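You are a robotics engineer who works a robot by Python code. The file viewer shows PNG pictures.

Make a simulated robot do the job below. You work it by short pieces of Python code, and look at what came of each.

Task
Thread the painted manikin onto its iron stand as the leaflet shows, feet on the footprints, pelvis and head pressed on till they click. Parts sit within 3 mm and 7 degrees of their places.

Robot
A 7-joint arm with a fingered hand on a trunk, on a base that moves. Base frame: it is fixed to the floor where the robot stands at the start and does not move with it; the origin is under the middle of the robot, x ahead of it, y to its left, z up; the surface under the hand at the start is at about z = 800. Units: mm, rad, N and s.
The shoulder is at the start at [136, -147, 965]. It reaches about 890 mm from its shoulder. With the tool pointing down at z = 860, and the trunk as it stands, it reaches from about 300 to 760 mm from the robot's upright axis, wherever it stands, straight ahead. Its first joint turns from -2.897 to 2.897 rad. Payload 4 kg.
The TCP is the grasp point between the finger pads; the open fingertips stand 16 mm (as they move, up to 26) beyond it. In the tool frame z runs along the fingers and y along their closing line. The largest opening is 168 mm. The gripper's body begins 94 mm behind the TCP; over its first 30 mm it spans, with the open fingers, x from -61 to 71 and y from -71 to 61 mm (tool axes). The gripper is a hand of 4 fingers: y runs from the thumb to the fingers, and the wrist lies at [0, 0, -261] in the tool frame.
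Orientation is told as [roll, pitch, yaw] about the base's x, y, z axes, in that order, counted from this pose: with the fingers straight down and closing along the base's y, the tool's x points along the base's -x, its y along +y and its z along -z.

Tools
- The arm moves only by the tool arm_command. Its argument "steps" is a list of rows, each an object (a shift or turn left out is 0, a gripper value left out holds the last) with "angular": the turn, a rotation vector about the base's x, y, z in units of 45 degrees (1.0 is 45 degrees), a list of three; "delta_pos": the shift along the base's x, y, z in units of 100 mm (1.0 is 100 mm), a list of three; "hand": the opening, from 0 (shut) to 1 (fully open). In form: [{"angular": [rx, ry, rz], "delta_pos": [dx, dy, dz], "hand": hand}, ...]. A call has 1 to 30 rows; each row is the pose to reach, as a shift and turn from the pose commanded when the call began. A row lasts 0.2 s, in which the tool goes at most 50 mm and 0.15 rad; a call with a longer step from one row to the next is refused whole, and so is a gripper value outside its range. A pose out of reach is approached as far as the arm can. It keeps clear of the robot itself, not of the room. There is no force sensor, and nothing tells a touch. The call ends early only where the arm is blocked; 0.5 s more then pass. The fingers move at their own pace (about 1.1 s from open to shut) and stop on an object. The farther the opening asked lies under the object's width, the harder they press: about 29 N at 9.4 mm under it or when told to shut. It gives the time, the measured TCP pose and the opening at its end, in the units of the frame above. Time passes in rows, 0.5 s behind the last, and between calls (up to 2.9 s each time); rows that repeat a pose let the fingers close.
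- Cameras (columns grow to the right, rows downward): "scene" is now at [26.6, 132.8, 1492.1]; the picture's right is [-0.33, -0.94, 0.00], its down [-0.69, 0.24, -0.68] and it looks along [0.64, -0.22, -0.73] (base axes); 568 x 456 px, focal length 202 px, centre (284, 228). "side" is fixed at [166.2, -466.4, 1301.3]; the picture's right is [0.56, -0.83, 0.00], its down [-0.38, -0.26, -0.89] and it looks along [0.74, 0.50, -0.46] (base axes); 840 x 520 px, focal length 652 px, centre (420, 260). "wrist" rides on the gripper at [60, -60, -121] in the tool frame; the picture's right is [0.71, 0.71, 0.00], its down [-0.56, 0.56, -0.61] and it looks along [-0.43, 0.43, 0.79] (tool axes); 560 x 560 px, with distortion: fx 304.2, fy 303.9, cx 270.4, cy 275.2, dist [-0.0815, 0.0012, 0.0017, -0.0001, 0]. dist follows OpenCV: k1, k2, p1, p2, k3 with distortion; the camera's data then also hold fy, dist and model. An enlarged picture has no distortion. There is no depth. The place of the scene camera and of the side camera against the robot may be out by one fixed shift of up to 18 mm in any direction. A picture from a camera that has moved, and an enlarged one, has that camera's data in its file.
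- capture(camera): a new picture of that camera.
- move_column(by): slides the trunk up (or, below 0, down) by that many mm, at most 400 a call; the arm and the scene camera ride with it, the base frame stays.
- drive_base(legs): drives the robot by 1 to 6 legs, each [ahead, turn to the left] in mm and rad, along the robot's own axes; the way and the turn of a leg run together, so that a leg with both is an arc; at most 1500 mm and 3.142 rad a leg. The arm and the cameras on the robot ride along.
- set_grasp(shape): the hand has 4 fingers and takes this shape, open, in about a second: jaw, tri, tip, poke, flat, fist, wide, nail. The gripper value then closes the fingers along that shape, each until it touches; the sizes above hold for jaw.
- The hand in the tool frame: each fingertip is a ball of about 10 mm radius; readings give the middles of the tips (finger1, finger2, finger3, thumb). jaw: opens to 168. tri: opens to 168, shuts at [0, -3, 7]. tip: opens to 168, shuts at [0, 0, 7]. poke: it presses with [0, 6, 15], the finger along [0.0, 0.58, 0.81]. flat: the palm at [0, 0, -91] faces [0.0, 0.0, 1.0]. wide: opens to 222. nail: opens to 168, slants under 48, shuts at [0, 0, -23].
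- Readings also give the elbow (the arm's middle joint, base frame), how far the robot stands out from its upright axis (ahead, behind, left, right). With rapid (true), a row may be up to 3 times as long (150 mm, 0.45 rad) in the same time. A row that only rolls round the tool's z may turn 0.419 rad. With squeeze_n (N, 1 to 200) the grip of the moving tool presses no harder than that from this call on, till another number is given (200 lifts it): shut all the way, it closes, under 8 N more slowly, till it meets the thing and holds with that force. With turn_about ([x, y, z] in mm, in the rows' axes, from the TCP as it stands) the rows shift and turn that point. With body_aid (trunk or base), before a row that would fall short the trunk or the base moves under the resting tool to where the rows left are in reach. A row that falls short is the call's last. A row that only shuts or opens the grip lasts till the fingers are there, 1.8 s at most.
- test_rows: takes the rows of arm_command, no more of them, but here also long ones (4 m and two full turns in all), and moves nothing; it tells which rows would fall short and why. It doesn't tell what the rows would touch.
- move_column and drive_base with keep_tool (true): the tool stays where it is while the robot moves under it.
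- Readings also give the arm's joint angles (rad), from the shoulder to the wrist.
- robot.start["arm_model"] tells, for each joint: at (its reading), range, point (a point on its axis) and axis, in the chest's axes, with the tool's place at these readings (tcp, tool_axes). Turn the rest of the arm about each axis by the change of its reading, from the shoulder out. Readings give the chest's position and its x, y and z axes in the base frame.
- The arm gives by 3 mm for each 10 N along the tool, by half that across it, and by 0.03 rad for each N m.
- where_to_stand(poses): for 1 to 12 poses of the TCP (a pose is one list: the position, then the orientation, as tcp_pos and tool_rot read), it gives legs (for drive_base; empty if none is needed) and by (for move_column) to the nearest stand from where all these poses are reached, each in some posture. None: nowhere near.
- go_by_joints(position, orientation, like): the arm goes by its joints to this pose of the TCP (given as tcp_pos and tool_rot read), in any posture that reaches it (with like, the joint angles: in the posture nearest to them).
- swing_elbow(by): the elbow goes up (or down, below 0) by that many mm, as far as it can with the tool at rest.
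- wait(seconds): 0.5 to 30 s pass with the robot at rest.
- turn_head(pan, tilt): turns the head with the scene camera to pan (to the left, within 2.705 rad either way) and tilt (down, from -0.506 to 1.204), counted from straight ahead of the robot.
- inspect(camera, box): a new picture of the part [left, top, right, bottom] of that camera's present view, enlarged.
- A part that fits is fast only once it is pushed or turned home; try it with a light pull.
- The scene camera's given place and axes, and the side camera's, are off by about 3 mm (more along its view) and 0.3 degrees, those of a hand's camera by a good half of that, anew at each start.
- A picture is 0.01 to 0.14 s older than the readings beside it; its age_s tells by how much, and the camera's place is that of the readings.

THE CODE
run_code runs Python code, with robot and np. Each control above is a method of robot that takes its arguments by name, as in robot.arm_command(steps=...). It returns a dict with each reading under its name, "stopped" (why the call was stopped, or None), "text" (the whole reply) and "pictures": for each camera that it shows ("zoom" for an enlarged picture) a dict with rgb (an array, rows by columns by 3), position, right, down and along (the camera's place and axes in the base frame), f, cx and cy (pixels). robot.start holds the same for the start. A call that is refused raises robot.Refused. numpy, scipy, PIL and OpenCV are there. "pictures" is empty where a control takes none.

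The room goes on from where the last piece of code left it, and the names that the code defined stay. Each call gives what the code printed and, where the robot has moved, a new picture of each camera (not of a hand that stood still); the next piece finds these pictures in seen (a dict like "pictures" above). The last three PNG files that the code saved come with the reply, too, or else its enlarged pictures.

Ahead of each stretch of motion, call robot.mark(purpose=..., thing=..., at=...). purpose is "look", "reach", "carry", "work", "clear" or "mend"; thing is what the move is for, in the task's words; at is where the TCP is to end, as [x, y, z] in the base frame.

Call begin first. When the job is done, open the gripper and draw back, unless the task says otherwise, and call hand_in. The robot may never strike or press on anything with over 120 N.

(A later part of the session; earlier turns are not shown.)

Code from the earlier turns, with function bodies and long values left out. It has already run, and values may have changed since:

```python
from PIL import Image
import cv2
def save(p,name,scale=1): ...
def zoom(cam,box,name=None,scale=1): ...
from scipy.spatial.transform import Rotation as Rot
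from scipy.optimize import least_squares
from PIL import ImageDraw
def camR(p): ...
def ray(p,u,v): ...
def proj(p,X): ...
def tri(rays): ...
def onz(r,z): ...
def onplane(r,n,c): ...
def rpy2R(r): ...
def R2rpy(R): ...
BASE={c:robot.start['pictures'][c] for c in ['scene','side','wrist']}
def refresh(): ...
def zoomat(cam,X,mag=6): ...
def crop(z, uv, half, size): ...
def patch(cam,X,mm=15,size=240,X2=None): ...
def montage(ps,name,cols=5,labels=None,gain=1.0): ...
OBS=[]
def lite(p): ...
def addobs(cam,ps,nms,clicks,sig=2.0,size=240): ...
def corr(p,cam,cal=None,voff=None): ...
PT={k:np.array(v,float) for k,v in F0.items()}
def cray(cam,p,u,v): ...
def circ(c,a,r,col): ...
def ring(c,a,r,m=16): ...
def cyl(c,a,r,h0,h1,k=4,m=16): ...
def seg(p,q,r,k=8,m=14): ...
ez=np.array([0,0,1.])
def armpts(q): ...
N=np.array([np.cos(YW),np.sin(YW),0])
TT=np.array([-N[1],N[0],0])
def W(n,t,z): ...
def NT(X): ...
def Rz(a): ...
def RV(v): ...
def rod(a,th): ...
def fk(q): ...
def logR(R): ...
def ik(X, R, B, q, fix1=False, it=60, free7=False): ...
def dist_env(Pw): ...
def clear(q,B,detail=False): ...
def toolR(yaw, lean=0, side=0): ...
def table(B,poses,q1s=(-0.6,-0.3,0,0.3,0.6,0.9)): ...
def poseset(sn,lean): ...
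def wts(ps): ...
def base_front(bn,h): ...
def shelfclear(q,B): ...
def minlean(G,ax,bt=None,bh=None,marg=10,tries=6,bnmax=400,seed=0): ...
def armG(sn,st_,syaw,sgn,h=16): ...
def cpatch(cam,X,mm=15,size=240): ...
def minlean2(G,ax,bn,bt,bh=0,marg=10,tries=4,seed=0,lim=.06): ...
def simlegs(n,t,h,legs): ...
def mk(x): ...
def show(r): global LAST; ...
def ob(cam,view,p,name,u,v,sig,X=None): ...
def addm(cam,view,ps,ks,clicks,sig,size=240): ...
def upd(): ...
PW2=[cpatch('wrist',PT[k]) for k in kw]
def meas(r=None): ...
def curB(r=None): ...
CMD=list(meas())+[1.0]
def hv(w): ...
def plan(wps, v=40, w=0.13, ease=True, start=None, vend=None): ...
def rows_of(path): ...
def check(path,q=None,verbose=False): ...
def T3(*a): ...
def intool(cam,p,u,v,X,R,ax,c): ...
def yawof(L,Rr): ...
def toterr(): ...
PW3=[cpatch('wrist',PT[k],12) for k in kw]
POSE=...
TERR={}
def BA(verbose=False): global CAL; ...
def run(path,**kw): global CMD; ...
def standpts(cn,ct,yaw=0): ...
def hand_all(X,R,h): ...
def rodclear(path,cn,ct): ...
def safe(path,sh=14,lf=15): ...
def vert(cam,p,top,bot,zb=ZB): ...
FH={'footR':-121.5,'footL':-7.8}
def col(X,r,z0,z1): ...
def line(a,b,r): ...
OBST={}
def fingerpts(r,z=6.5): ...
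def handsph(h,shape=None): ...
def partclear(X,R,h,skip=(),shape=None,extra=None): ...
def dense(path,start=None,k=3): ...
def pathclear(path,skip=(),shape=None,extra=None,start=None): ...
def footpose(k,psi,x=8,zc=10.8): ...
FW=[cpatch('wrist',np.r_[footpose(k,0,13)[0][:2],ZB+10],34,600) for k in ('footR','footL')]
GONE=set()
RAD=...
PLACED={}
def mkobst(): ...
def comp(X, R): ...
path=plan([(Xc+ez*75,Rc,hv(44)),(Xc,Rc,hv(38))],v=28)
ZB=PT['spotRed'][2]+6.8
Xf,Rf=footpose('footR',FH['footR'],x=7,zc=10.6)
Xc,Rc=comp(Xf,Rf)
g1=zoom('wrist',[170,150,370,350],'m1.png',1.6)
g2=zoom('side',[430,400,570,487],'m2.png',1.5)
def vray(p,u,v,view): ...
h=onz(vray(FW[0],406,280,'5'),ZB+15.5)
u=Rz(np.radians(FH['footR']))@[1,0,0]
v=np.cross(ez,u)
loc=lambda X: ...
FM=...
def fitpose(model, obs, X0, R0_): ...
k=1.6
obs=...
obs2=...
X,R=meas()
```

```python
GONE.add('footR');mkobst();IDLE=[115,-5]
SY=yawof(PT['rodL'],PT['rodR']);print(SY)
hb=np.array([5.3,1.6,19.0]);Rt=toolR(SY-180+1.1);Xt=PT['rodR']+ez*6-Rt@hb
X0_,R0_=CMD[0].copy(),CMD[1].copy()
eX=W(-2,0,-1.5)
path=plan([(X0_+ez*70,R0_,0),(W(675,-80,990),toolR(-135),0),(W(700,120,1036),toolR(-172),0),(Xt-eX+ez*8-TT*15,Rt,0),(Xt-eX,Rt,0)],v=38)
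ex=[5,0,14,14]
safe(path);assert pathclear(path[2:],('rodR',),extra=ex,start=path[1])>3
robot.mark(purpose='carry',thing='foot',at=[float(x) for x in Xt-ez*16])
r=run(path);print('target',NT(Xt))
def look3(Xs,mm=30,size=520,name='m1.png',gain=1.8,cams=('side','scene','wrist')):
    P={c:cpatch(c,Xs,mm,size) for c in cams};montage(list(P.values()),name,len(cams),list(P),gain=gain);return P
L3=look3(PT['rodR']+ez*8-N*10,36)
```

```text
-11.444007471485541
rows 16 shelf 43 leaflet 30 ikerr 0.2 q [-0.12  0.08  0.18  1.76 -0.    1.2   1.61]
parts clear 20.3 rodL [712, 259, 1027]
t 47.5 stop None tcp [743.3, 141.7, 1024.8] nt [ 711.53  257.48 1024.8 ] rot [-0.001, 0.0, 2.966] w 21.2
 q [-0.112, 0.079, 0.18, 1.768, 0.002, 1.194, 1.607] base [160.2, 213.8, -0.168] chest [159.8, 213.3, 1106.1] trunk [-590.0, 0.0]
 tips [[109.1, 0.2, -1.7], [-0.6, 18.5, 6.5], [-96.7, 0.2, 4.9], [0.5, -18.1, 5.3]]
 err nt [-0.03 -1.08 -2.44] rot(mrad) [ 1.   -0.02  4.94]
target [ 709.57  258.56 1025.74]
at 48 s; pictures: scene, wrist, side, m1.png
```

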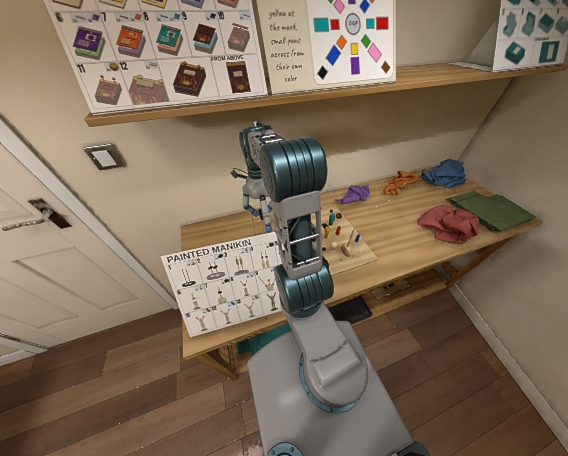

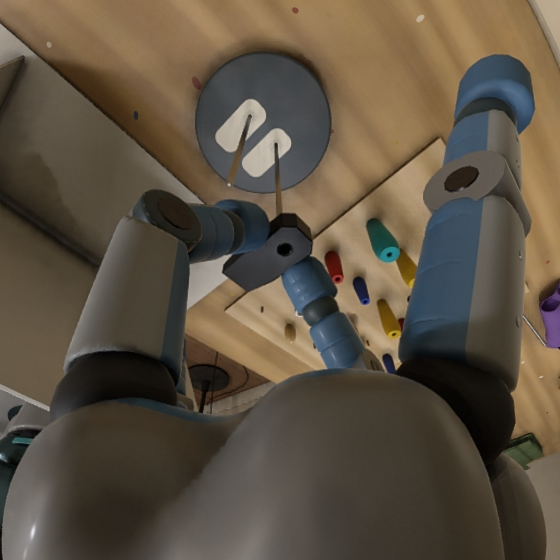

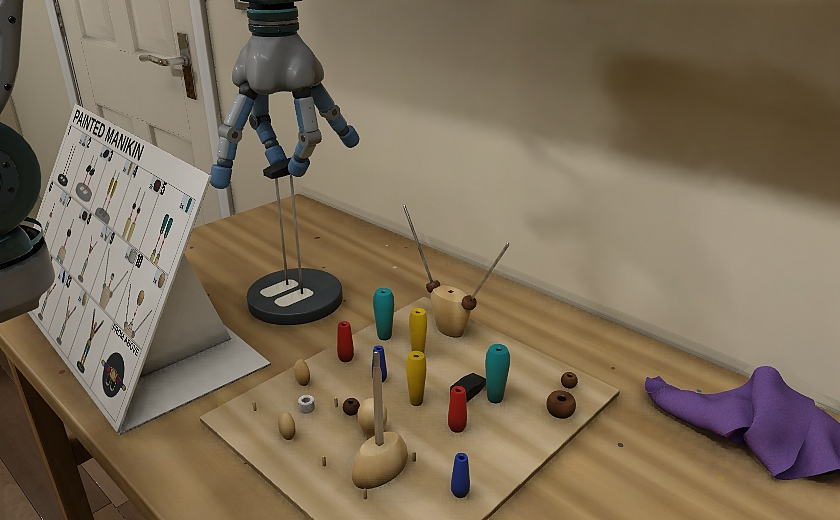

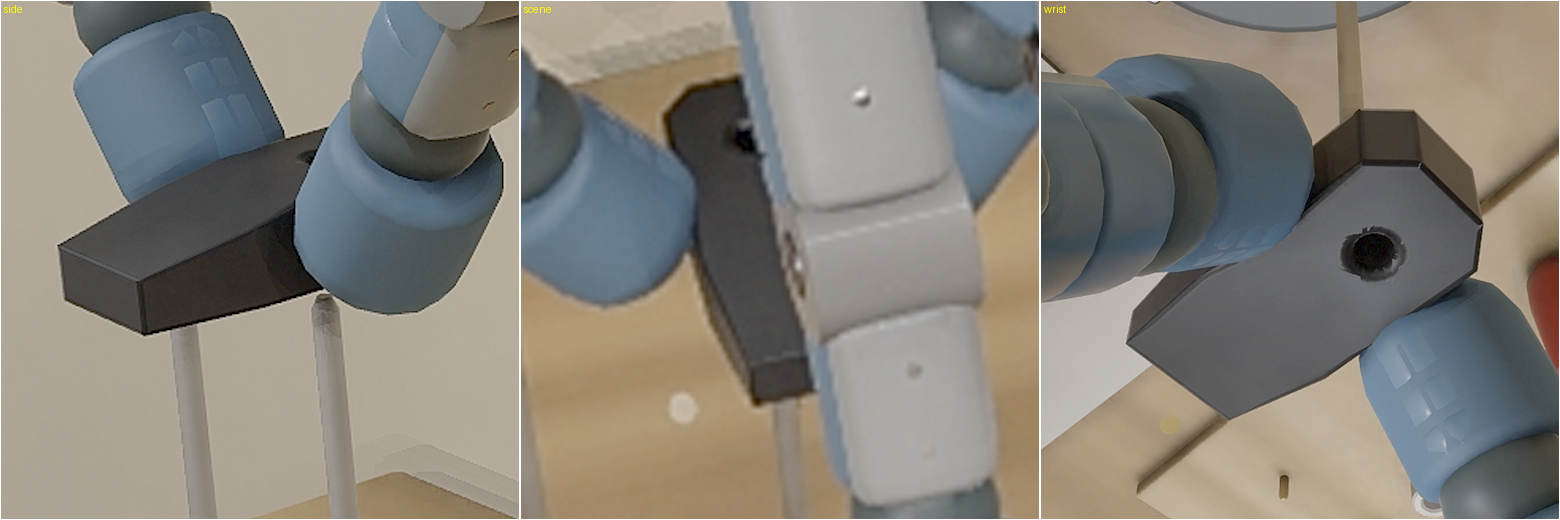

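```python
POSE['7']=meas()
kw=['rodL','baseL','baseR','spotRed','spotW2','tealL','redL','blueL','yelB','leafFoot'];PW=[cpatch('wrist',PT[k],12) for k in kw]
montage(PW+[cpatch('side',PT['footL']+[12,0,-8],34)],'m1.png',6,kw+['footL'],gain=1.4)
X,R=meas();FWr=cpatch('wrist',X+R@[-7,1.6,10],33,700);FSd=cpatch('side',X+R@[-7,1.6,14],33,700);montage([FWr,FSd],'m2.png',2,gain=2)
```

```text
at 48 s; pictures: m1.png, m2.png
```

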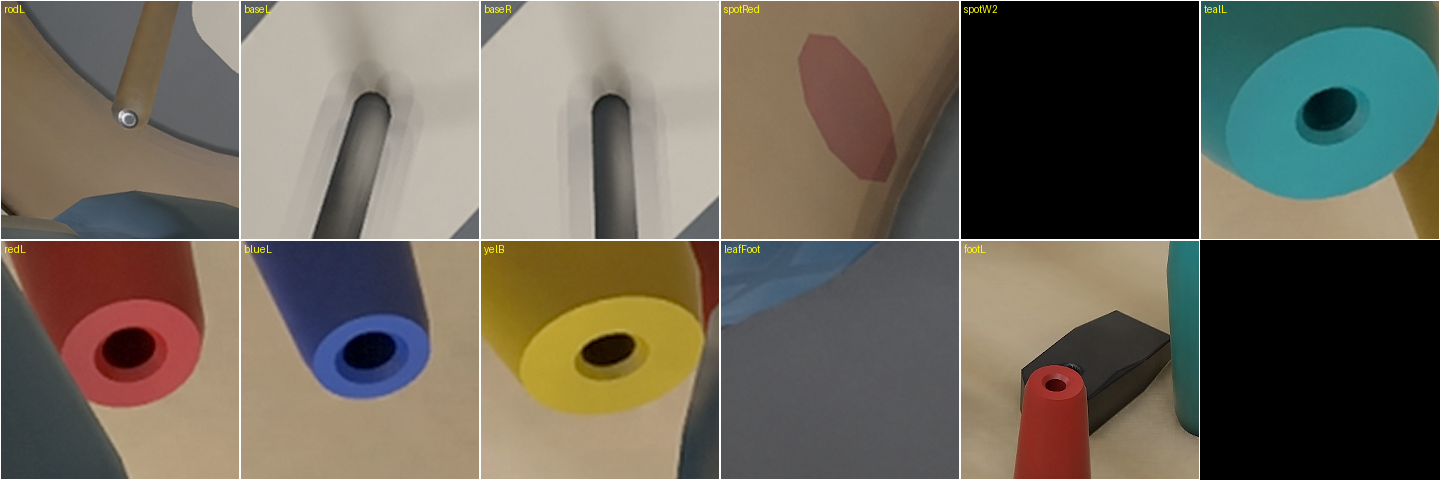

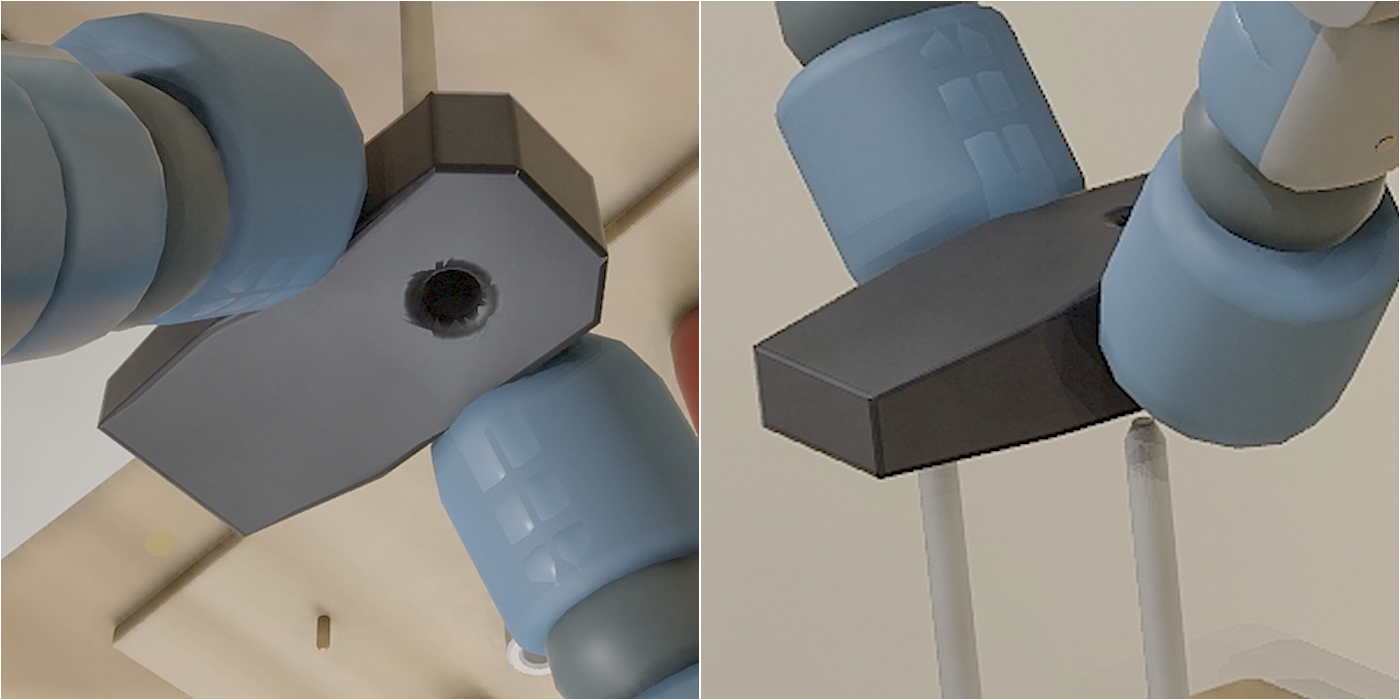

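```python
addm('wrist','wrist7',PW,kw,dict(rodL=(127,118),baseL=(371,110),baseR=(611,110),spotRed=(847,108),tealL=(1333,114),redL=(131,353),blueL=(371,356),yelB=(611,355)),1.8)
SD=BA()
def anyray(c,p,u,v,view=None):
    return vray(p,u,v,view) if (c=='wrist' and view) else cray(c,p,u,v)
def fitpose(model,obs,X0,R0_,view=None):
    rays=[(anyray(c,p,u,v,view),np.array(model[k],float),s) for c,p,k,u,v,s in obs]
    def res(x):
        R=RV(x[3:]/30)@R0_;return np.concatenate([np.cross(X0+x[:3]+R@m-o,d)/s for (o,d),m,s in rays])
    s=least_squares(res,np.zeros(6));e=np.linalg.norm(s.fun.reshape(-1,3),axis=1)*[r[2] for r in rays]
    return X0+s.x[:3],RV(s.x[3:]/30)@R0_,e
FM={'hole':[0,0,14.6],'toeTR':[38.2,-9.9,7.7],'toeTL':[38.2,9.9,7.7],'toeBR':[38.2,-9.9,0],'toeBL':[38.2,9.9,0],'h1BR':[-7.8,-11,0],'h2BR':[-12.8,-5.9,0],'h1BL':[-7.8,11,0],'h2BL':[-12.8,5.9,0],
    'h1TR':[-7.8,-11,14.],'h2TR':[-12.8,-5.9,13.8],'h1TL':[-7.8,11,14.],'h2TL':[-12.8,5.9,13.8]}
obs=[('wrist',FWr,n_,a,b,.2) for n_,a,b in [('toeTR',98,426),('toeTL',245,535),('toeBR',106,383),('h1BR',433,92),('h2BR',511,94),('h2BL',594,178),('h1TR',434,166),('h2TR',520,169),('h2TL',607,257),('h1TL',600,320)]]
obs2=[('side',FSd,n_,a-700,b,.3) for n_,a,b in [('toeTR',754,346),('toeTL',873,398),('toeBR',762,427),('toeBL',880,478)]]
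for o in (obs,obs+obs2):
    Xo,Ro,e=fitpose(FM,o,PT['rodR']+ez*6,Rz(np.radians(SY-180)),'7');print('tool',R.T@(Xo-X),np.degrees(Rot.from_matrix(Ro).as_euler('xyz')),'hole-rod',NT(Xo-PT['rodR']),e)
o,d=vray(FWr,451,298,'7');o=Ro.T@(o-Xo);d=Ro.T@d
for z in (14,14.6,15.3): print(z,o+d*(z-o[2])/d[2])
print(NT(PT['rodR']),NT(PT['rodL']),yawof(PT['rodL'],PT['rodR']))
```

```text
rms 0.39 {'common': array([-5.47,  2.74, -5.96]), 'scene': array([ 0.89,  1.79,  2.91,  2.04,  3.41, -2.1 ]), 'side': array([-0.09, -1.18, -4.05, -0.41, -1.47,  0.87]), 'wrist': array([-2.48, -0.62, -1.88,  3.48,  1.39,  2.06])} sd wrist [0.35 0.97 1.3  0.87 0.95 1.08]
{'dot': array([  62.93,  -74.19, -120.13])}
 terr 0 [-0.37 -0.44  0.23  1.52 -0.31  0.18]
 terr 2 [-0.28  0.2  -0.36 -1.32 -0.77  0.92]
 terr 3 [ 0.32 -0.62 -0.15  0.54  0.8   0.24]
 terr 4 [ 0.63  0.21  0.23 -0.14 -0.05 -0.  ]
 terr 5 [-0.1   0.8  -0.27  1.3   0.31 -1.28]
 terr 6 [ 0.21 -0.29  0.75 -0.64 -0.17  0.37]
 terr 7 [-0.34  0.16 -0.34 -0.18  1.7   0.09]
tool [ 5.95  1.34 18.24] [  0.32   0.15 168.68] hole-rod [ 2.25 -0.71  5.76] [0.09 0.21 0.31 0.14 0.07 0.16 0.13 0.07 0.2  0.36]
tool [ 6.25  1.05 17.61] [  0.27   0.43 168.85] hole-rod [ 2.55 -0.43  6.39] [0.13 0.21 0.28 0.18 0.1  0.16 0.1  0.07 0.22 0.41 0.27 0.21 0.07 0.05]
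14 [ 0.04 -0.36 14.  ]
14.6 [-0.22 -0.66 14.6 ]
15.3 [-0.51 -1.02 15.3 ]
[ 715.22  256.77 1000.8 ] [ 716.7   294.65 1000.83] -11.33809160363696
at 48 s; pictures: none, as the robot has not moved
```

```python
X7,R7=meas();goal=X7+W(-2.4,0.55,0)
r=run([(CMD[0]+W(-2.4,0.55,-3.5),CMD[1],0)])
X,R=meas();print('left',NT(goal-X))
FSd2=cpatch('side',X7+R7@[-7,1.6,14],33,700);FWr2=cpatch('wrist',X+R@[-7,1.6,10],33,700);montage([FWr2,FSd2],'m2.png',2,gain=2)
```

```text
t 48.1 stop None tcp [739.2, 141.4, 1021.6] nt [ 707.53  256.53 1021.6 ] rot [-0.001, 0.001, 2.965] w 21.2
 q [-0.113, 0.079, 0.171, 1.787, 0.002, 1.182, 1.609] base [160.2, 213.8, -0.168] chest [159.9, 213.3, 1106.1] trunk [-590.0, 0.0]
 tips [[109.1, 0.2, -1.7], [-0.6, 18.5, 6.5], [-96.7, 0.2, 4.9], [0.5, -18.1, 5.3]]
 err nt [-1.63 -2.58 -2.14] rot(mrad) [ 0.98 -1.02  3.94]
left [1.6  1.49 3.2 ]
at 48 s; pictures: scene, wrist, side, m2.png
```

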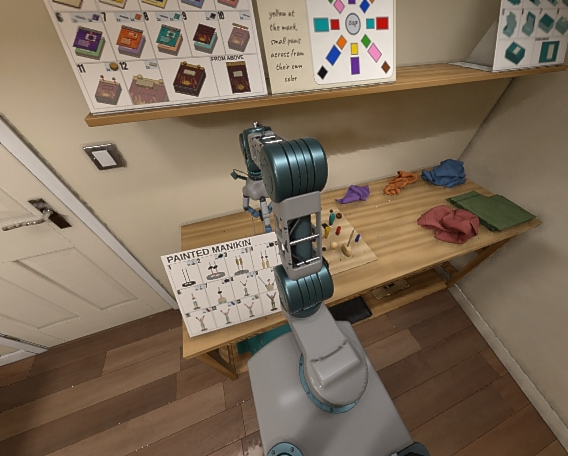

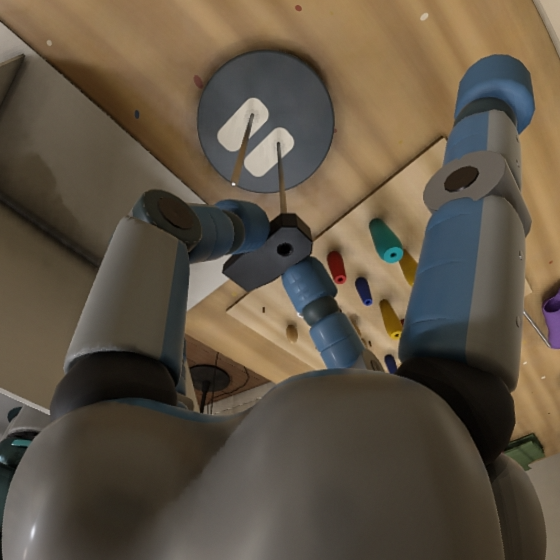

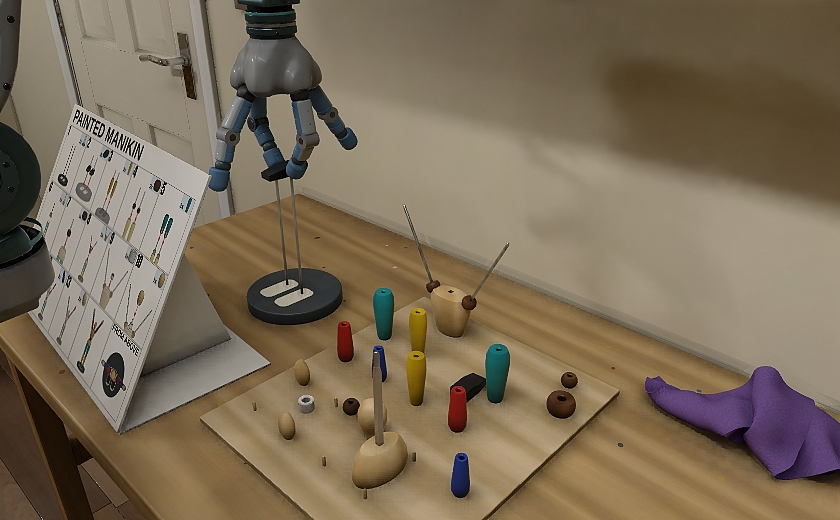

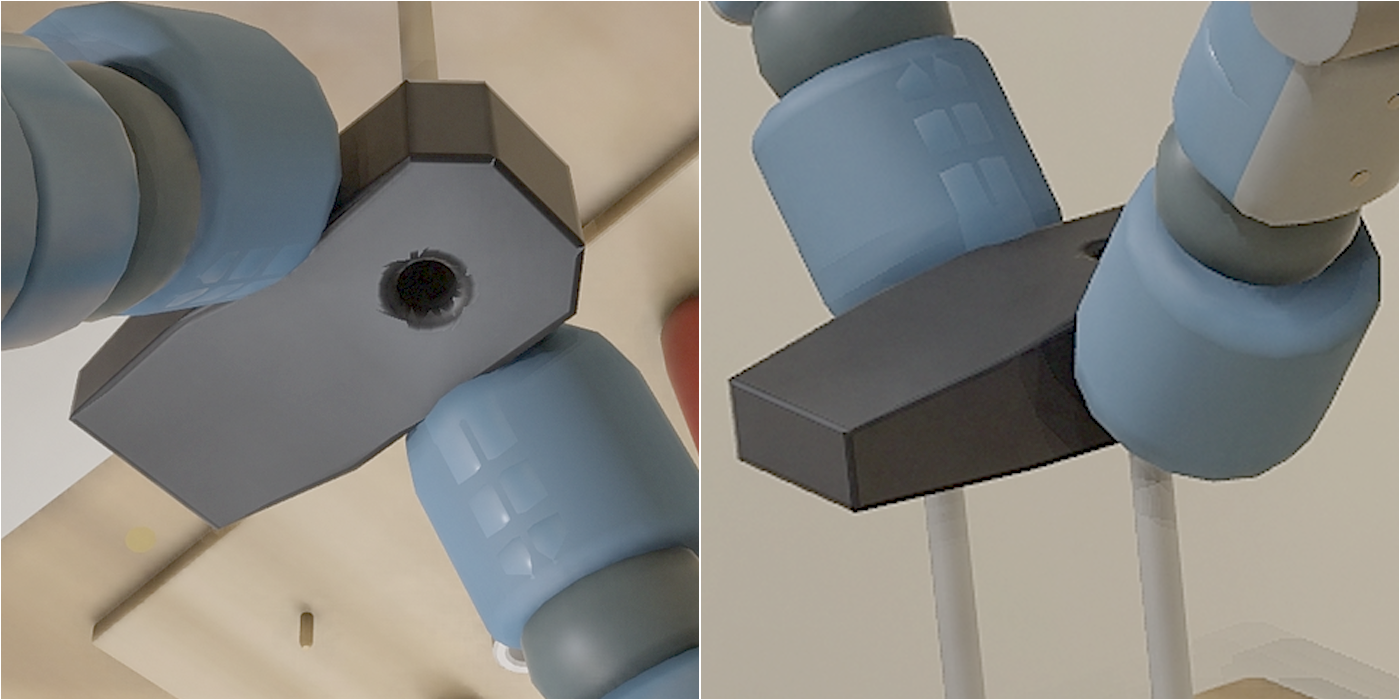

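```python
p0=robot.start['pictures']['wrist'];Xs,Rs=meas(robot.start)
print(Rs.T@(p0['position']-Xs),camR(p0)@Rs)
for nm,p,v in (('5',FW[0],'5'),('6',g1,'6'),('7',FWr,'7'),('4',PW3[0],'4'),('2',PW2[0],'2')):
    X_,R_=POSE[v];print(nm,R_.T@(p['position']-X_),1e3*logR((camR(p)@R_).T@(camR(p0)@Rs)))
X,R=meas()
for p in (FWr2,seen['wrist'],robot.capture(camera='wrist')['pictures']['wrist']): print(p['position'],R.T@(p['position']-X),p['age_s'])
print(robot.capture(camera='wrist').keys())
```

```text
[  60.48  -60.9  -121.26] [[ 0.71  0.71 -0.  ]
 [-0.56  0.56 -0.61]
 [-0.43  0.43  0.79]]
5 [  60.31  -59.51 -121.78] [-1.56 -1.04  0.5 ]
6 [  59.13  -59.75 -121.42] [ 5.4  -2.82 -6.67]
7 [  60.47  -60.01 -121.74] [-2.64  1.29  2.43]
4 [  60.91  -61.17 -121.5 ] [-2.54 -3.09  0.89]
2 [  60.22  -61.   -120.74] [-4.56  1.53  1.45]
[ 809.6  192.5 1143.8] [  60.45  -62.8  -122.08] 0.023
[ 809.6  192.5 1143.8] [  60.45  -62.8  -122.08] 0.023
[ 809.6  192.5 1143.8] [  60.45  -62.8  -122.08] 0.023
dict_keys(['stopped', 'text', 'taken', 'pictures'])
at 48 s; pictures: none, as the robot has not moved
```

```python
CAMT=np.array([60.,-60,-121]);CAMR=np.array([[.7071,.7071,0],[-.5583,.5583,-.6137],[-.4340,.4340,.7896]]);U_,_,V_=np.linalg.svd(CAMR);CAMR=U_@V_
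def picpose(p):
    R=camR(p).T@CAMR;return np.array(p['position'])-R@CAMT,R
def match(a,uv,b,half=45):
    A=np.asarray(a['rgb']).astype(np.float32);Bm=np.asarray(b['rgb']).astype(np.float32);u,v=int(round(uv[0])),int(round(uv[1]))
    h=min(half,u,v,A.shape[1]-u-1,A.shape[0]-v-1);Tm=A[v-h:v+h+1,u-h:u+h+1];m=cv2.matchTemplate(Bm,Tm,cv2.TM_CCOEFF_NORMED);_,sc,_,(x,y)=cv2.minMaxLoc(m)
    return np.array([x+h+uv[0]-u,y+h+uv[1]-v],float),sc
def locwrist(obs,sig=(1.2,1.2,1.2,3,3,3)):
    # obs: (picture,point,u,v); returns the true tool pose and a ray function
    X,R=picpose(obs[0][0]);rays=[(cray('wrist',p,u,v),np.array(P_)) for p,P_,u,v in obs]
    def res(x):
        Rr=RV(x[3:]*1e-3);return np.r_[np.concatenate([np.cross(P_-(X+x[:3]+Rr@(o-X)),Rr@d)/(0.1+0.0008*np.linalg.norm(P_-o)) for (o,d),P_ in rays]),x/np.array(sig)]
    s=least_squares(res,np.zeros(6));x=s.x;e=np.linalg.norm(s.fun[:-6].reshape(-1,3),axis=1)
    return X+x[:3],RV(x[3:]*1e-3)@R,x,e
cl7=dict(rodL=(127,118),baseL=(371,110),baseR=(611,110),spotRed=(847,108),tealL=(1333,114),redL=(131,353),blueL=(371,356),yelB=(611,355))
o7=[(PW[kw.index(k)],PT[k],uv[0]%240,uv[1]%240) for k,uv in cl7.items()]
Xa,Ra,x,e=locwrist(o7);print(NT(Xa),x,e)
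o8=[]
for (p,P_,u,v) in o7:
    q=cpatch('wrist',P_,12);uv,sc=match(p,(u,v),q);o8.append((q,P_,*uv));print(round(sc,2),end=' ')
Xb,Rb,x,e=locwrist(o8);print(NT(Xb),x,e,'moved',NT(Xb-Xa))
Xp_,Rp_=picpose(FWr);Xo,Ro,e=fitpose(FM,obs,PT['rodR']+ez*6,Rz(np.radians(SY-180)));hb=Rp_.T@(Xo-Xp_);Rfoot=Rp_.T@Ro;print('in hand',hb)
print('before',NT(Xa+Ra@hb-PT['rodR']),'now',NT(Xb+Rb@hb-PT['rodR']))
```

```text
[ 711.81  257.39 1025.25] [-0.28  0.16 -0.33 -0.16  1.92 -0.01] [0.25 0.33 0.17 0.14 0.12 0.12 0.18 0.06]
0.85 0.99 1.0 0.99 1.0 1.0 1.0 0.96 [ 709.02  258.33 1022.43] [ 1.16 -0.97 -0.51 -1.03 -0.58  0.19] [0.15 0.26 0.08 0.36 0.1  0.16 0.06 0.25] moved [-2.79  0.94 -2.81]
in hand [ 5.73  1.18 18.69]
before [ 2.3  -0.7   5.76] now [-0.49  0.24  2.95]
at 48 s; pictures: 341_zoom.png, 342_zoom.png, 343_zoom.png
```

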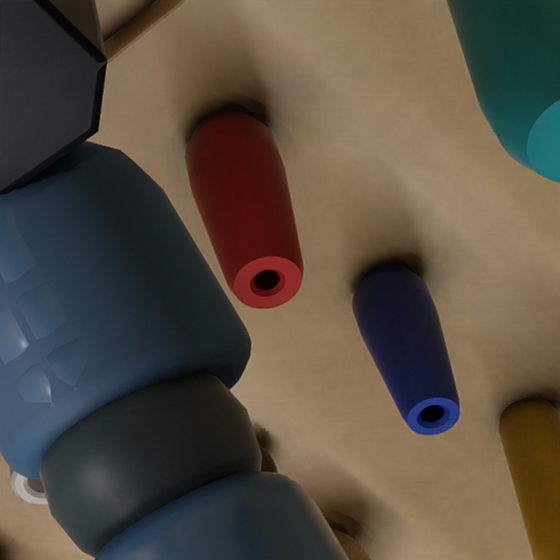

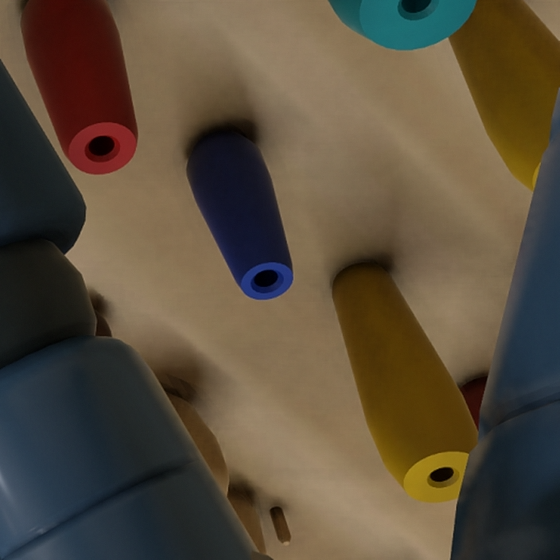

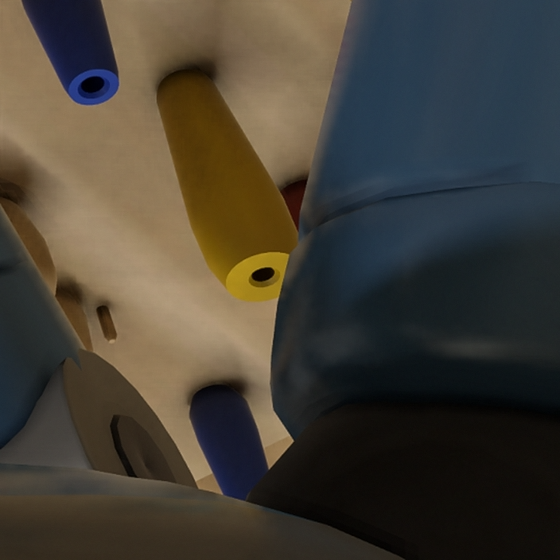

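```python
robot.mark(purpose='carry',thing='foot',at=[float(x) for x in Xb-ez*11])
c=CMD[0]+W(0.4,-0.2,0)
r=run([(c-ez*4,CMD[1],0),(c-ez*8,CMD[1],0),(c-ez*11.5,CMD[1],0)])
L3=look3(PT['rodR']+ez*2-N*10+TT*8,38)
```

```text
t 49.2 stop None tcp [742.0, 143.6, 1013.2] nt [ 709.95  259.15 1013.2 ] rot [-0.001, 0.0, 2.966] w 21.2
 q [-0.113, 0.08, 0.185, 1.803, 0.002, 1.152, 1.607] base [160.2, 213.8, -0.168] chest [159.8, 213.4, 1106.1] trunk [-590.0, 0.0]
 tips [[109.1, 0.2, -1.7], [-0.6, 18.5, 6.5], [-96.7, 0.2, 4.9], [0.5, -18.1, 5.3]]
 err nt [0.38 0.24 0.96] rot(mrad) [ 1.   -0.02  4.94]
at 49 s; pictures: scene, wrist, side, m1.png
```

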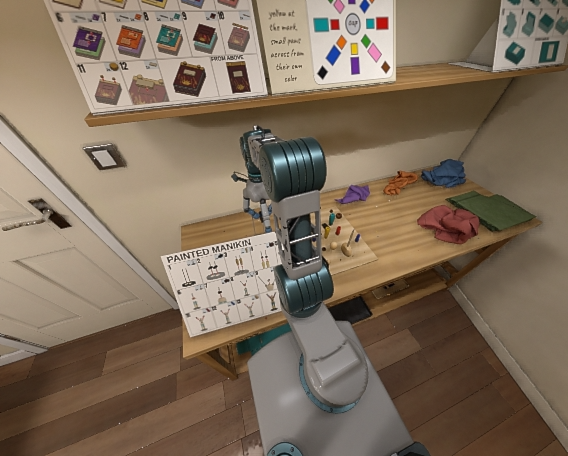

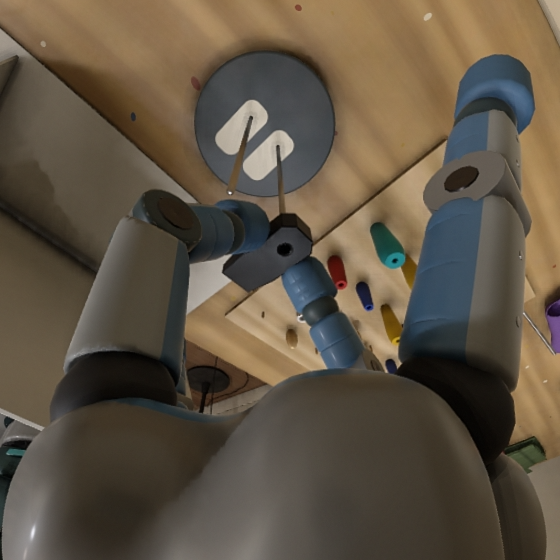

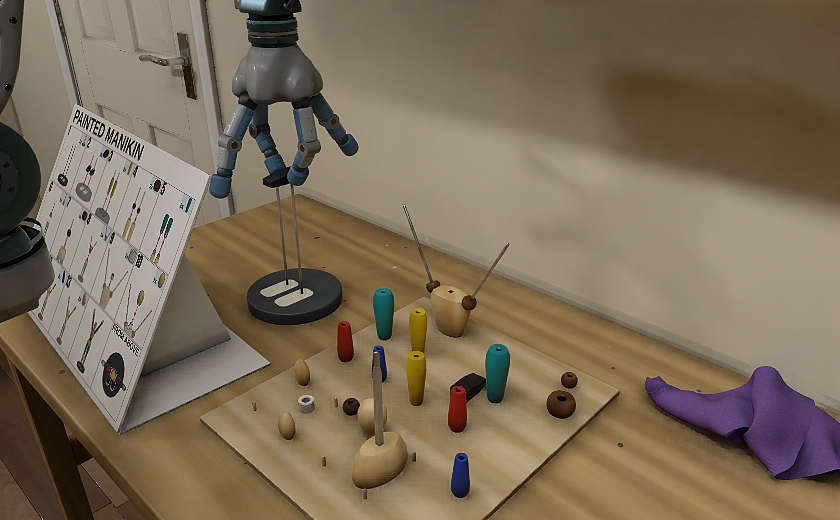

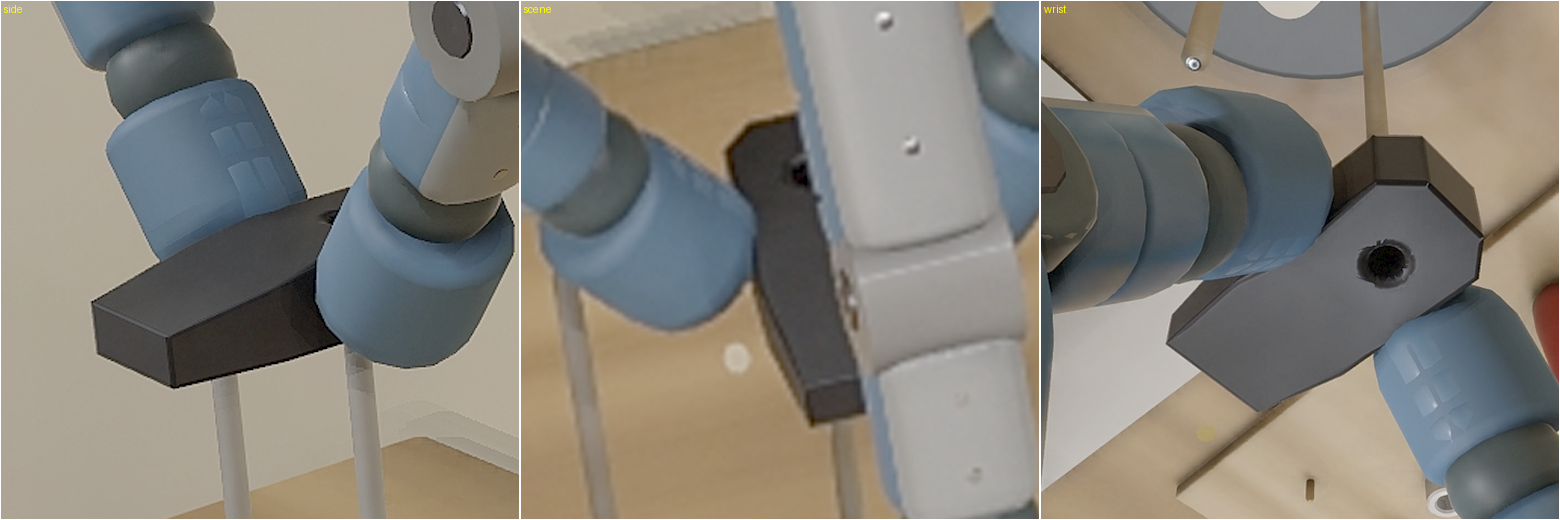

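```python
def track(oprev):
    o=[]
    for (p,P_,u,v) in oprev:
        q=cpatch('wrist',P_,12);uv,sc=match(p,(u,v),q)
        if sc>0.75: o.append((q,P_,*uv))
    return o
o9=track(o8);Xb,Rb,x,e=locwrist(o9);print(len(o9),e,'hole-rod',NT(Xb+Rb@hb-PT['rodR']),'foot yaw',np.degrees(Rot.from_matrix(Rb@Rfoot).as_euler('xyz')),'want',yawof(PT['rodL'],PT['rodR'])+180)
Xp_,Rp_=picpose(BASE['wrist']);q=cpatch('wrist',Xp_+Rp_@(hb+[-13,0,-8]),33,700)
im=Image.fromarray((255*(q['rgb']/255.)**.5).astype(np.uint8));D=ImageDraw.Draw(im)
for k,m in FM.items():
    u=proj(corr(q,'wrist'),Xp_+Rp_@(hb+Rfoot@np.array(m)));D.ellipse([u[0]-3,u[1]-3,u[0]+3,u[1]+3],outline=(255,0,0))
im.save('m1.png')
```

```text
6 [0.43 0.11 0.07 0.14 0.39 0.17] hole-rod [ 0.35  0.05 -6.55] foot yaw [  0.33   0.15 168.67] want 168.66190839636303
at 49 s; pictures: m1.png
```

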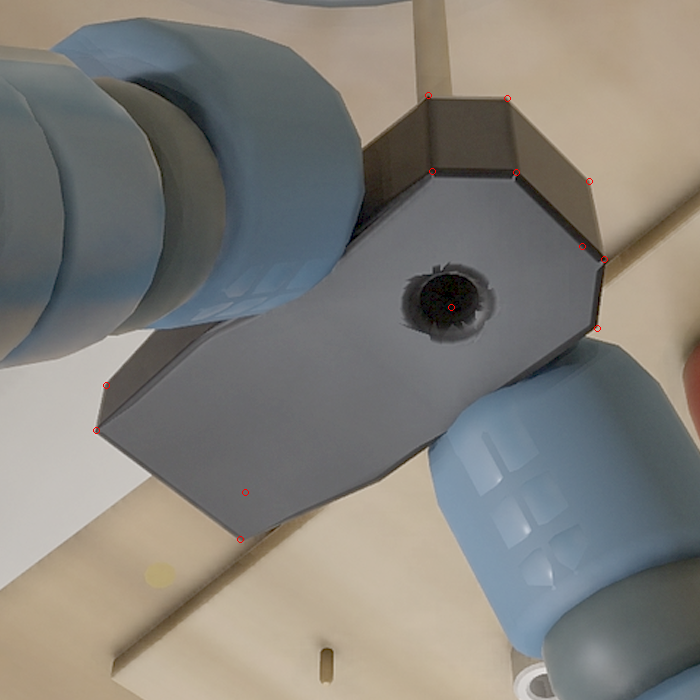

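```python
robot.mark(purpose='clear',thing='foot',at=[float(x) for x in Xb-ez*2])
c=CMD[0]-ez*2.5
r=run([(c,CMD[1],0),(c,CMD[1],0),(c,CMD[1],hv(30))])
L3=look3(PT['baseR']+ez*8-N*10+TT*19,50,cams=('side','wrist'),size=700)
```

```text
t 50.9 stop None tcp [740.9, 143.6, 1008.5] nt [ 708.86  258.97 1008.5 ] rot [-0.001, 0.0, 2.966] w 29.0
 q [-0.115, 0.08, 0.188, 1.808, 0.002, 1.143, 1.609] base [160.2, 213.8, -0.168] chest [159.8, 213.3, 1106.1] trunk [-590.0, 0.0]
 tips [[120.8, -0.4, -9.3], [0.0, 24.0, 6.8], [-120.7, 0.0, -10.1], [0.1, -23.7, 7.1]]
 err nt [-0.7   0.06 -1.24] rot(mrad) [ 1.   -0.02  4.94]
at 51 s; pictures: scene, wrist, side, m1.png
```

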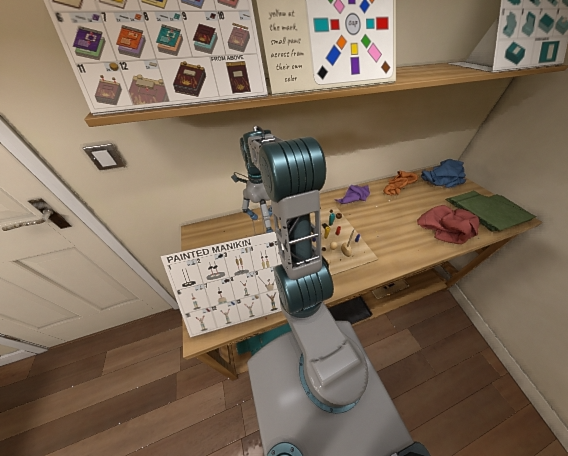

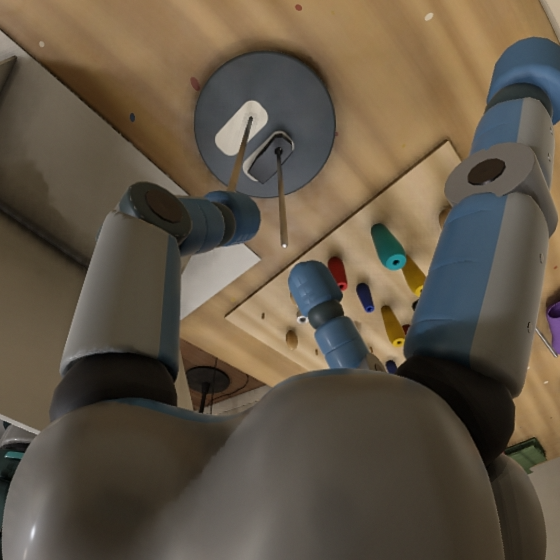

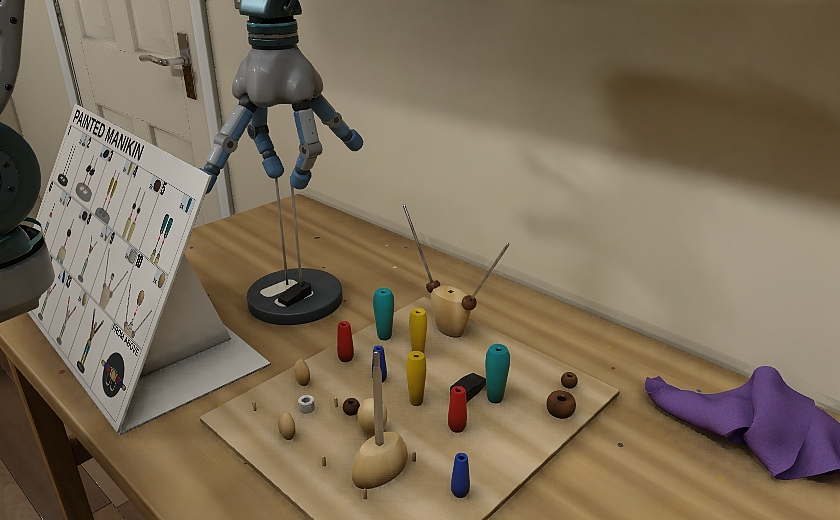

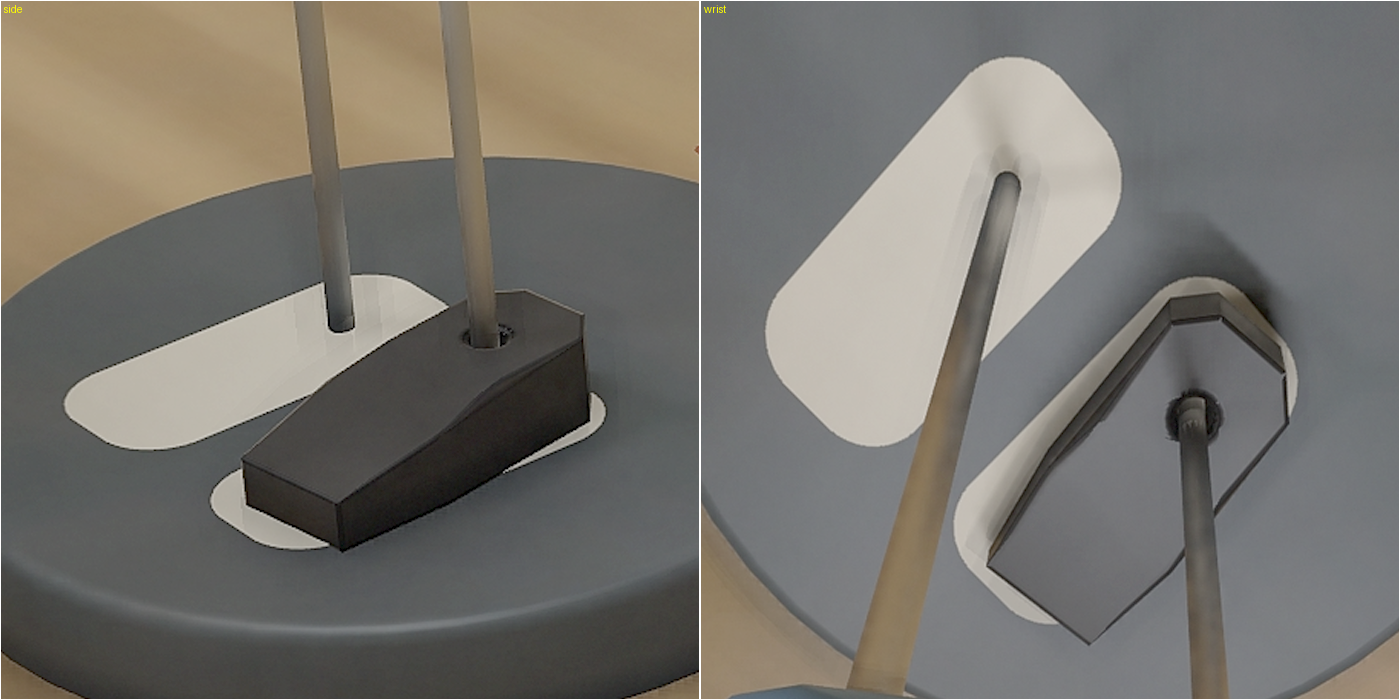

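```python
ZS=PT['baseR'][2]
a=onz(cray('side',L3['side'],246,503),ZS);b=onz(cray('side',L3['side'],342,551),ZS);u=(a+b)/2-PT['baseR'];print('foot R heading',np.degrees(np.arctan2(u[1],u[0]))%360,np.linalg.norm(u),np.degrees(np.arctan2(*(b-a)[1::-1]))%360-90)
FP2=cpatch('side',PT['footL']+[12,0,-8],34,700);montage([FP2,cpatch('scene',PT['footL']+[12,0,-8],34,700)],'m1.png',2,gain=2)
```

```text
foot R heading 176.85078639359162 37.74584381488449 174.83380094098703
at 51 s; pictures: m1.png
```

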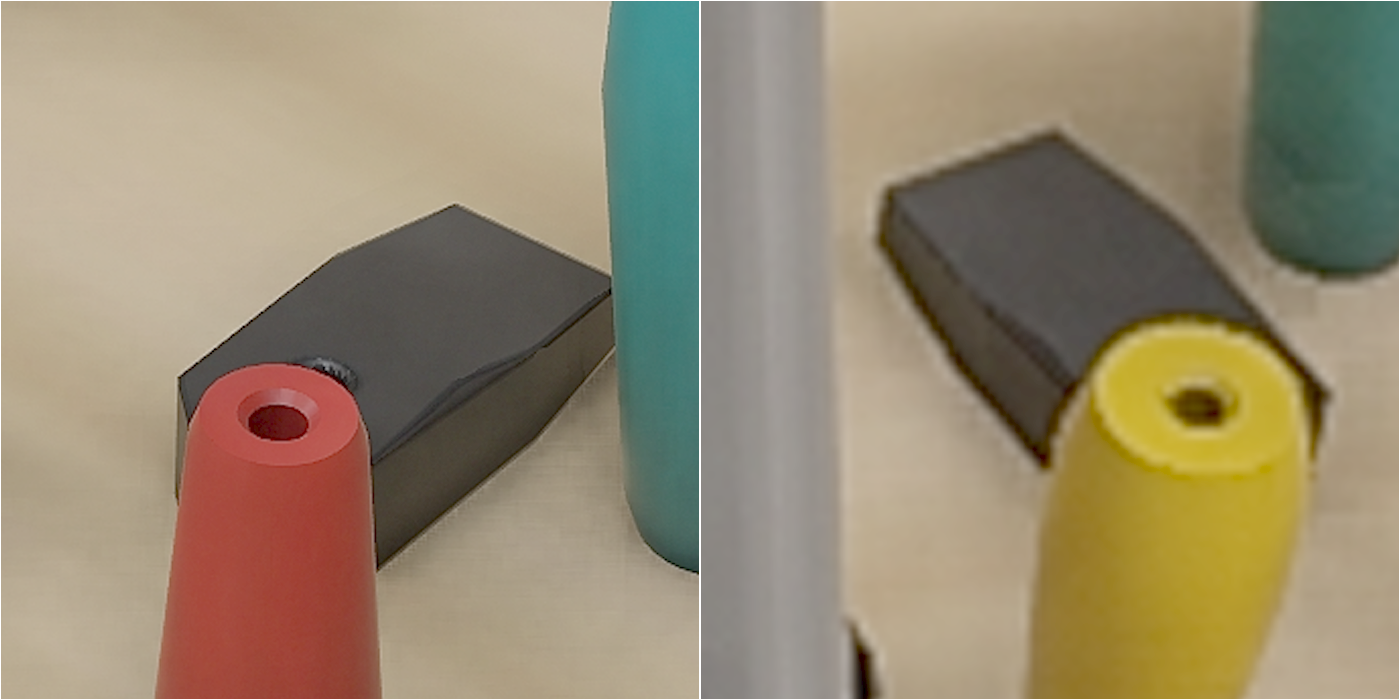

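```python
FC2=cpatch('scene',PT['footL']+[12,0,-8],34,700)
def fit2d(obs,X0,h0,z0):
    rays=[(cray(c,p,u,v),np.array(FM[k],float),s) for c,p,k,u,v,s in obs]
    f=lambda x:np.concatenate([np.cross(np.r_[x[:2],z0]+Rz(x[2]/30)@m-o,d)/s for (o,d),m,s in rays])
    s=least_squares(f,[X0[0],X0[1],np.radians(h0)*30]);return np.r_[s.x[:2],z0],np.degrees(s.x[2]/30),np.linalg.norm(s.fun.reshape(-1,3),axis=1)*[r[2] for r in rays]
o=[('side',FP2,k,u,v,.3) for k,u,v in [('toeTL',455,204),('h1TL',178,378),('h1BL',176,497)]]+[('scene',FC2,k,u-700,v,1.) for k,u,v in [('toeTL',886,190),('toeTR',1055,130),('toeBL',878,238),('h1BL',1045,465)]]
ZB=807.2
Xo,h,e=fit2d(o,PT['footL'],-7,ZB);print(NT(Xo),h,e,NT(PT['footL']))
for o_ in OBS:
    if o_['name']=='footL': o_['name']='footL0'
PT['footL0']=PT['footL'].copy();PT['footL']=Xo+ez*14.6;FH['footL']=h;mkobst()
for x in (-3,0,3,6):
    for dl in (-12,-8,-4,0):
        X,R=footpose('footL',h-180+dl,x=x,zc=13.3);out=[]
        for IDLE in ([124,-13],[106,0]):
            out.append(min(partclear(X+ez*dz,R,hv(34 if IDLE[0]>110 else 24),('footL',)) for dz in range(0,130,6)))
        print(x,dl,out)
IDLE=[122,-11]
```

```text
[705.47 -55.88 807.2 ] -4.467513963652703 [ 0.32  0.32  0.57  1.01  0.72  1.29 11.05] [706.34 -51.19 822.01]
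-3 -12 [(-3.1, 'head'), (-5.9, 'head')]
-3 -8 [(-2.3, 'pelvis'), (-1.2, 'pelvis')]
-3 -4 [(-8.4, 'pelvis'), (-6.1, 'pelvis')]
-3 0 [(-12.3, 'pelvis'), (-9.1, 'pelvis')]
0 -12 [(-4.6, 'head'), (-5.8, 'head')]
0 -8 [(-1.7, 'pelvis'), (0.4, 'tealR')]
0 -4 [(-7.8, 'pelvis'), (-3.6, 'pelvis')]
0 0 [(-11.7, 'pelvis'), (-6.4, 'chest')]
3 -12 [(-5.9, 'head'), (-5.2, 'head')]
3 -8 [(-2.6, 'tealR'), (-2.6, 'tealR')]
3 -4 [(-6.9, 'pelvis'), (-4.7, 'tealR')]
3 0 [(-10.5, 'pelvis'), (-6.9, 'tealR')]
6 -12 [(-7.4, 'head'), (-4.2, 'head')]
6 -8 [(-5.6, 'tealR'), (-5.6, 'tealR')]
6 -4 [(-7.7, 'tealR'), (-7.7, 'tealR')]
6 0 [(-9.9, 'tealR'), (-9.9, 'tealR')]
at 51 s; pictures: 370_zoom.png
```

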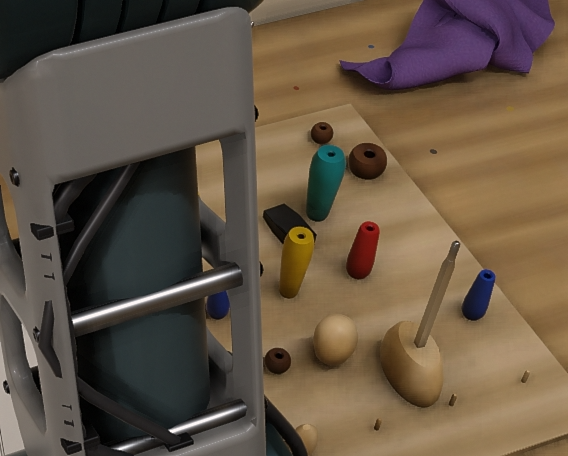

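```python
Xo,h,e=fit2d(o[:-1],PT['footL'],-7,ZB);print(NT(Xo),h,e);PT['footL']=Xo+ez*14.6;FH['footL']=h
def ortho(cam,X0,ax,s0,s1,half,ppm=6,p=None):
    # picture resampled on the plane through the axis X0+s*ax that faces the camera
    if p is None: p=cpatch(cam,X0+ax*(s0+s1)/2,max(half,(s1-s0)/2)*1.15,700)
    pc=corr(p,cam);w=np.cross(X0-pc['position'],ax);w/=np.linalg.norm(w)
    S,U=np.meshgrid(np.arange(s1,s0,-1/ppm),np.arange(-half,half,1/ppm),indexing='ij')
    uv=proj(pc,(X0+S[...,None]*ax+U[...,None]*w).reshape(-1,3)).reshape(*S.shape,2).astype(np.float32)
    return cv2.remap(p['rgb'],uv[...,0],uv[...,1],cv2.INTER_LINEAR),w
ks=['tealR','yelB','redR','blueR','handR','head','kneeB','waist']
M=Image.new('RGB',(8*200,500));D=ImageDraw.Draw(M)
for i,k in enumerate(ks):
    im,_=ortho('side',np.r_[PT[k][:2],ZB],ez,-15,85,20,5);M.paste(Image.fromarray((255*(im/255.)**.6).astype(np.uint8)),(200*i,0))
    for z in range(0,81,10): D.line([200*i,(85-z)*5,200*i+200,(85-z)*5],fill=(255,255,255));D.text((200*i+2,(85-z)*5-11),str(z))
    for u in (-10,0,10): D.line([200*i+100+5*u,0,200*i+100+5*u,500],fill=(255,255,255))
M.save('m1.png')
PV=[cpatch('side',PT['pelvis']-ez*12,45,600),cpatch('scene',PT['pelvis']-ez*12,45,600)];montage(PV,'m2.png',2,gain=1.4)
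```

```text
[704.99 -56.21 807.2 ] -4.171805534369049 [0.27 0.13 0.17 0.63 0.35 1.13]
at 51 s; pictures: m1.png, m2.png
```

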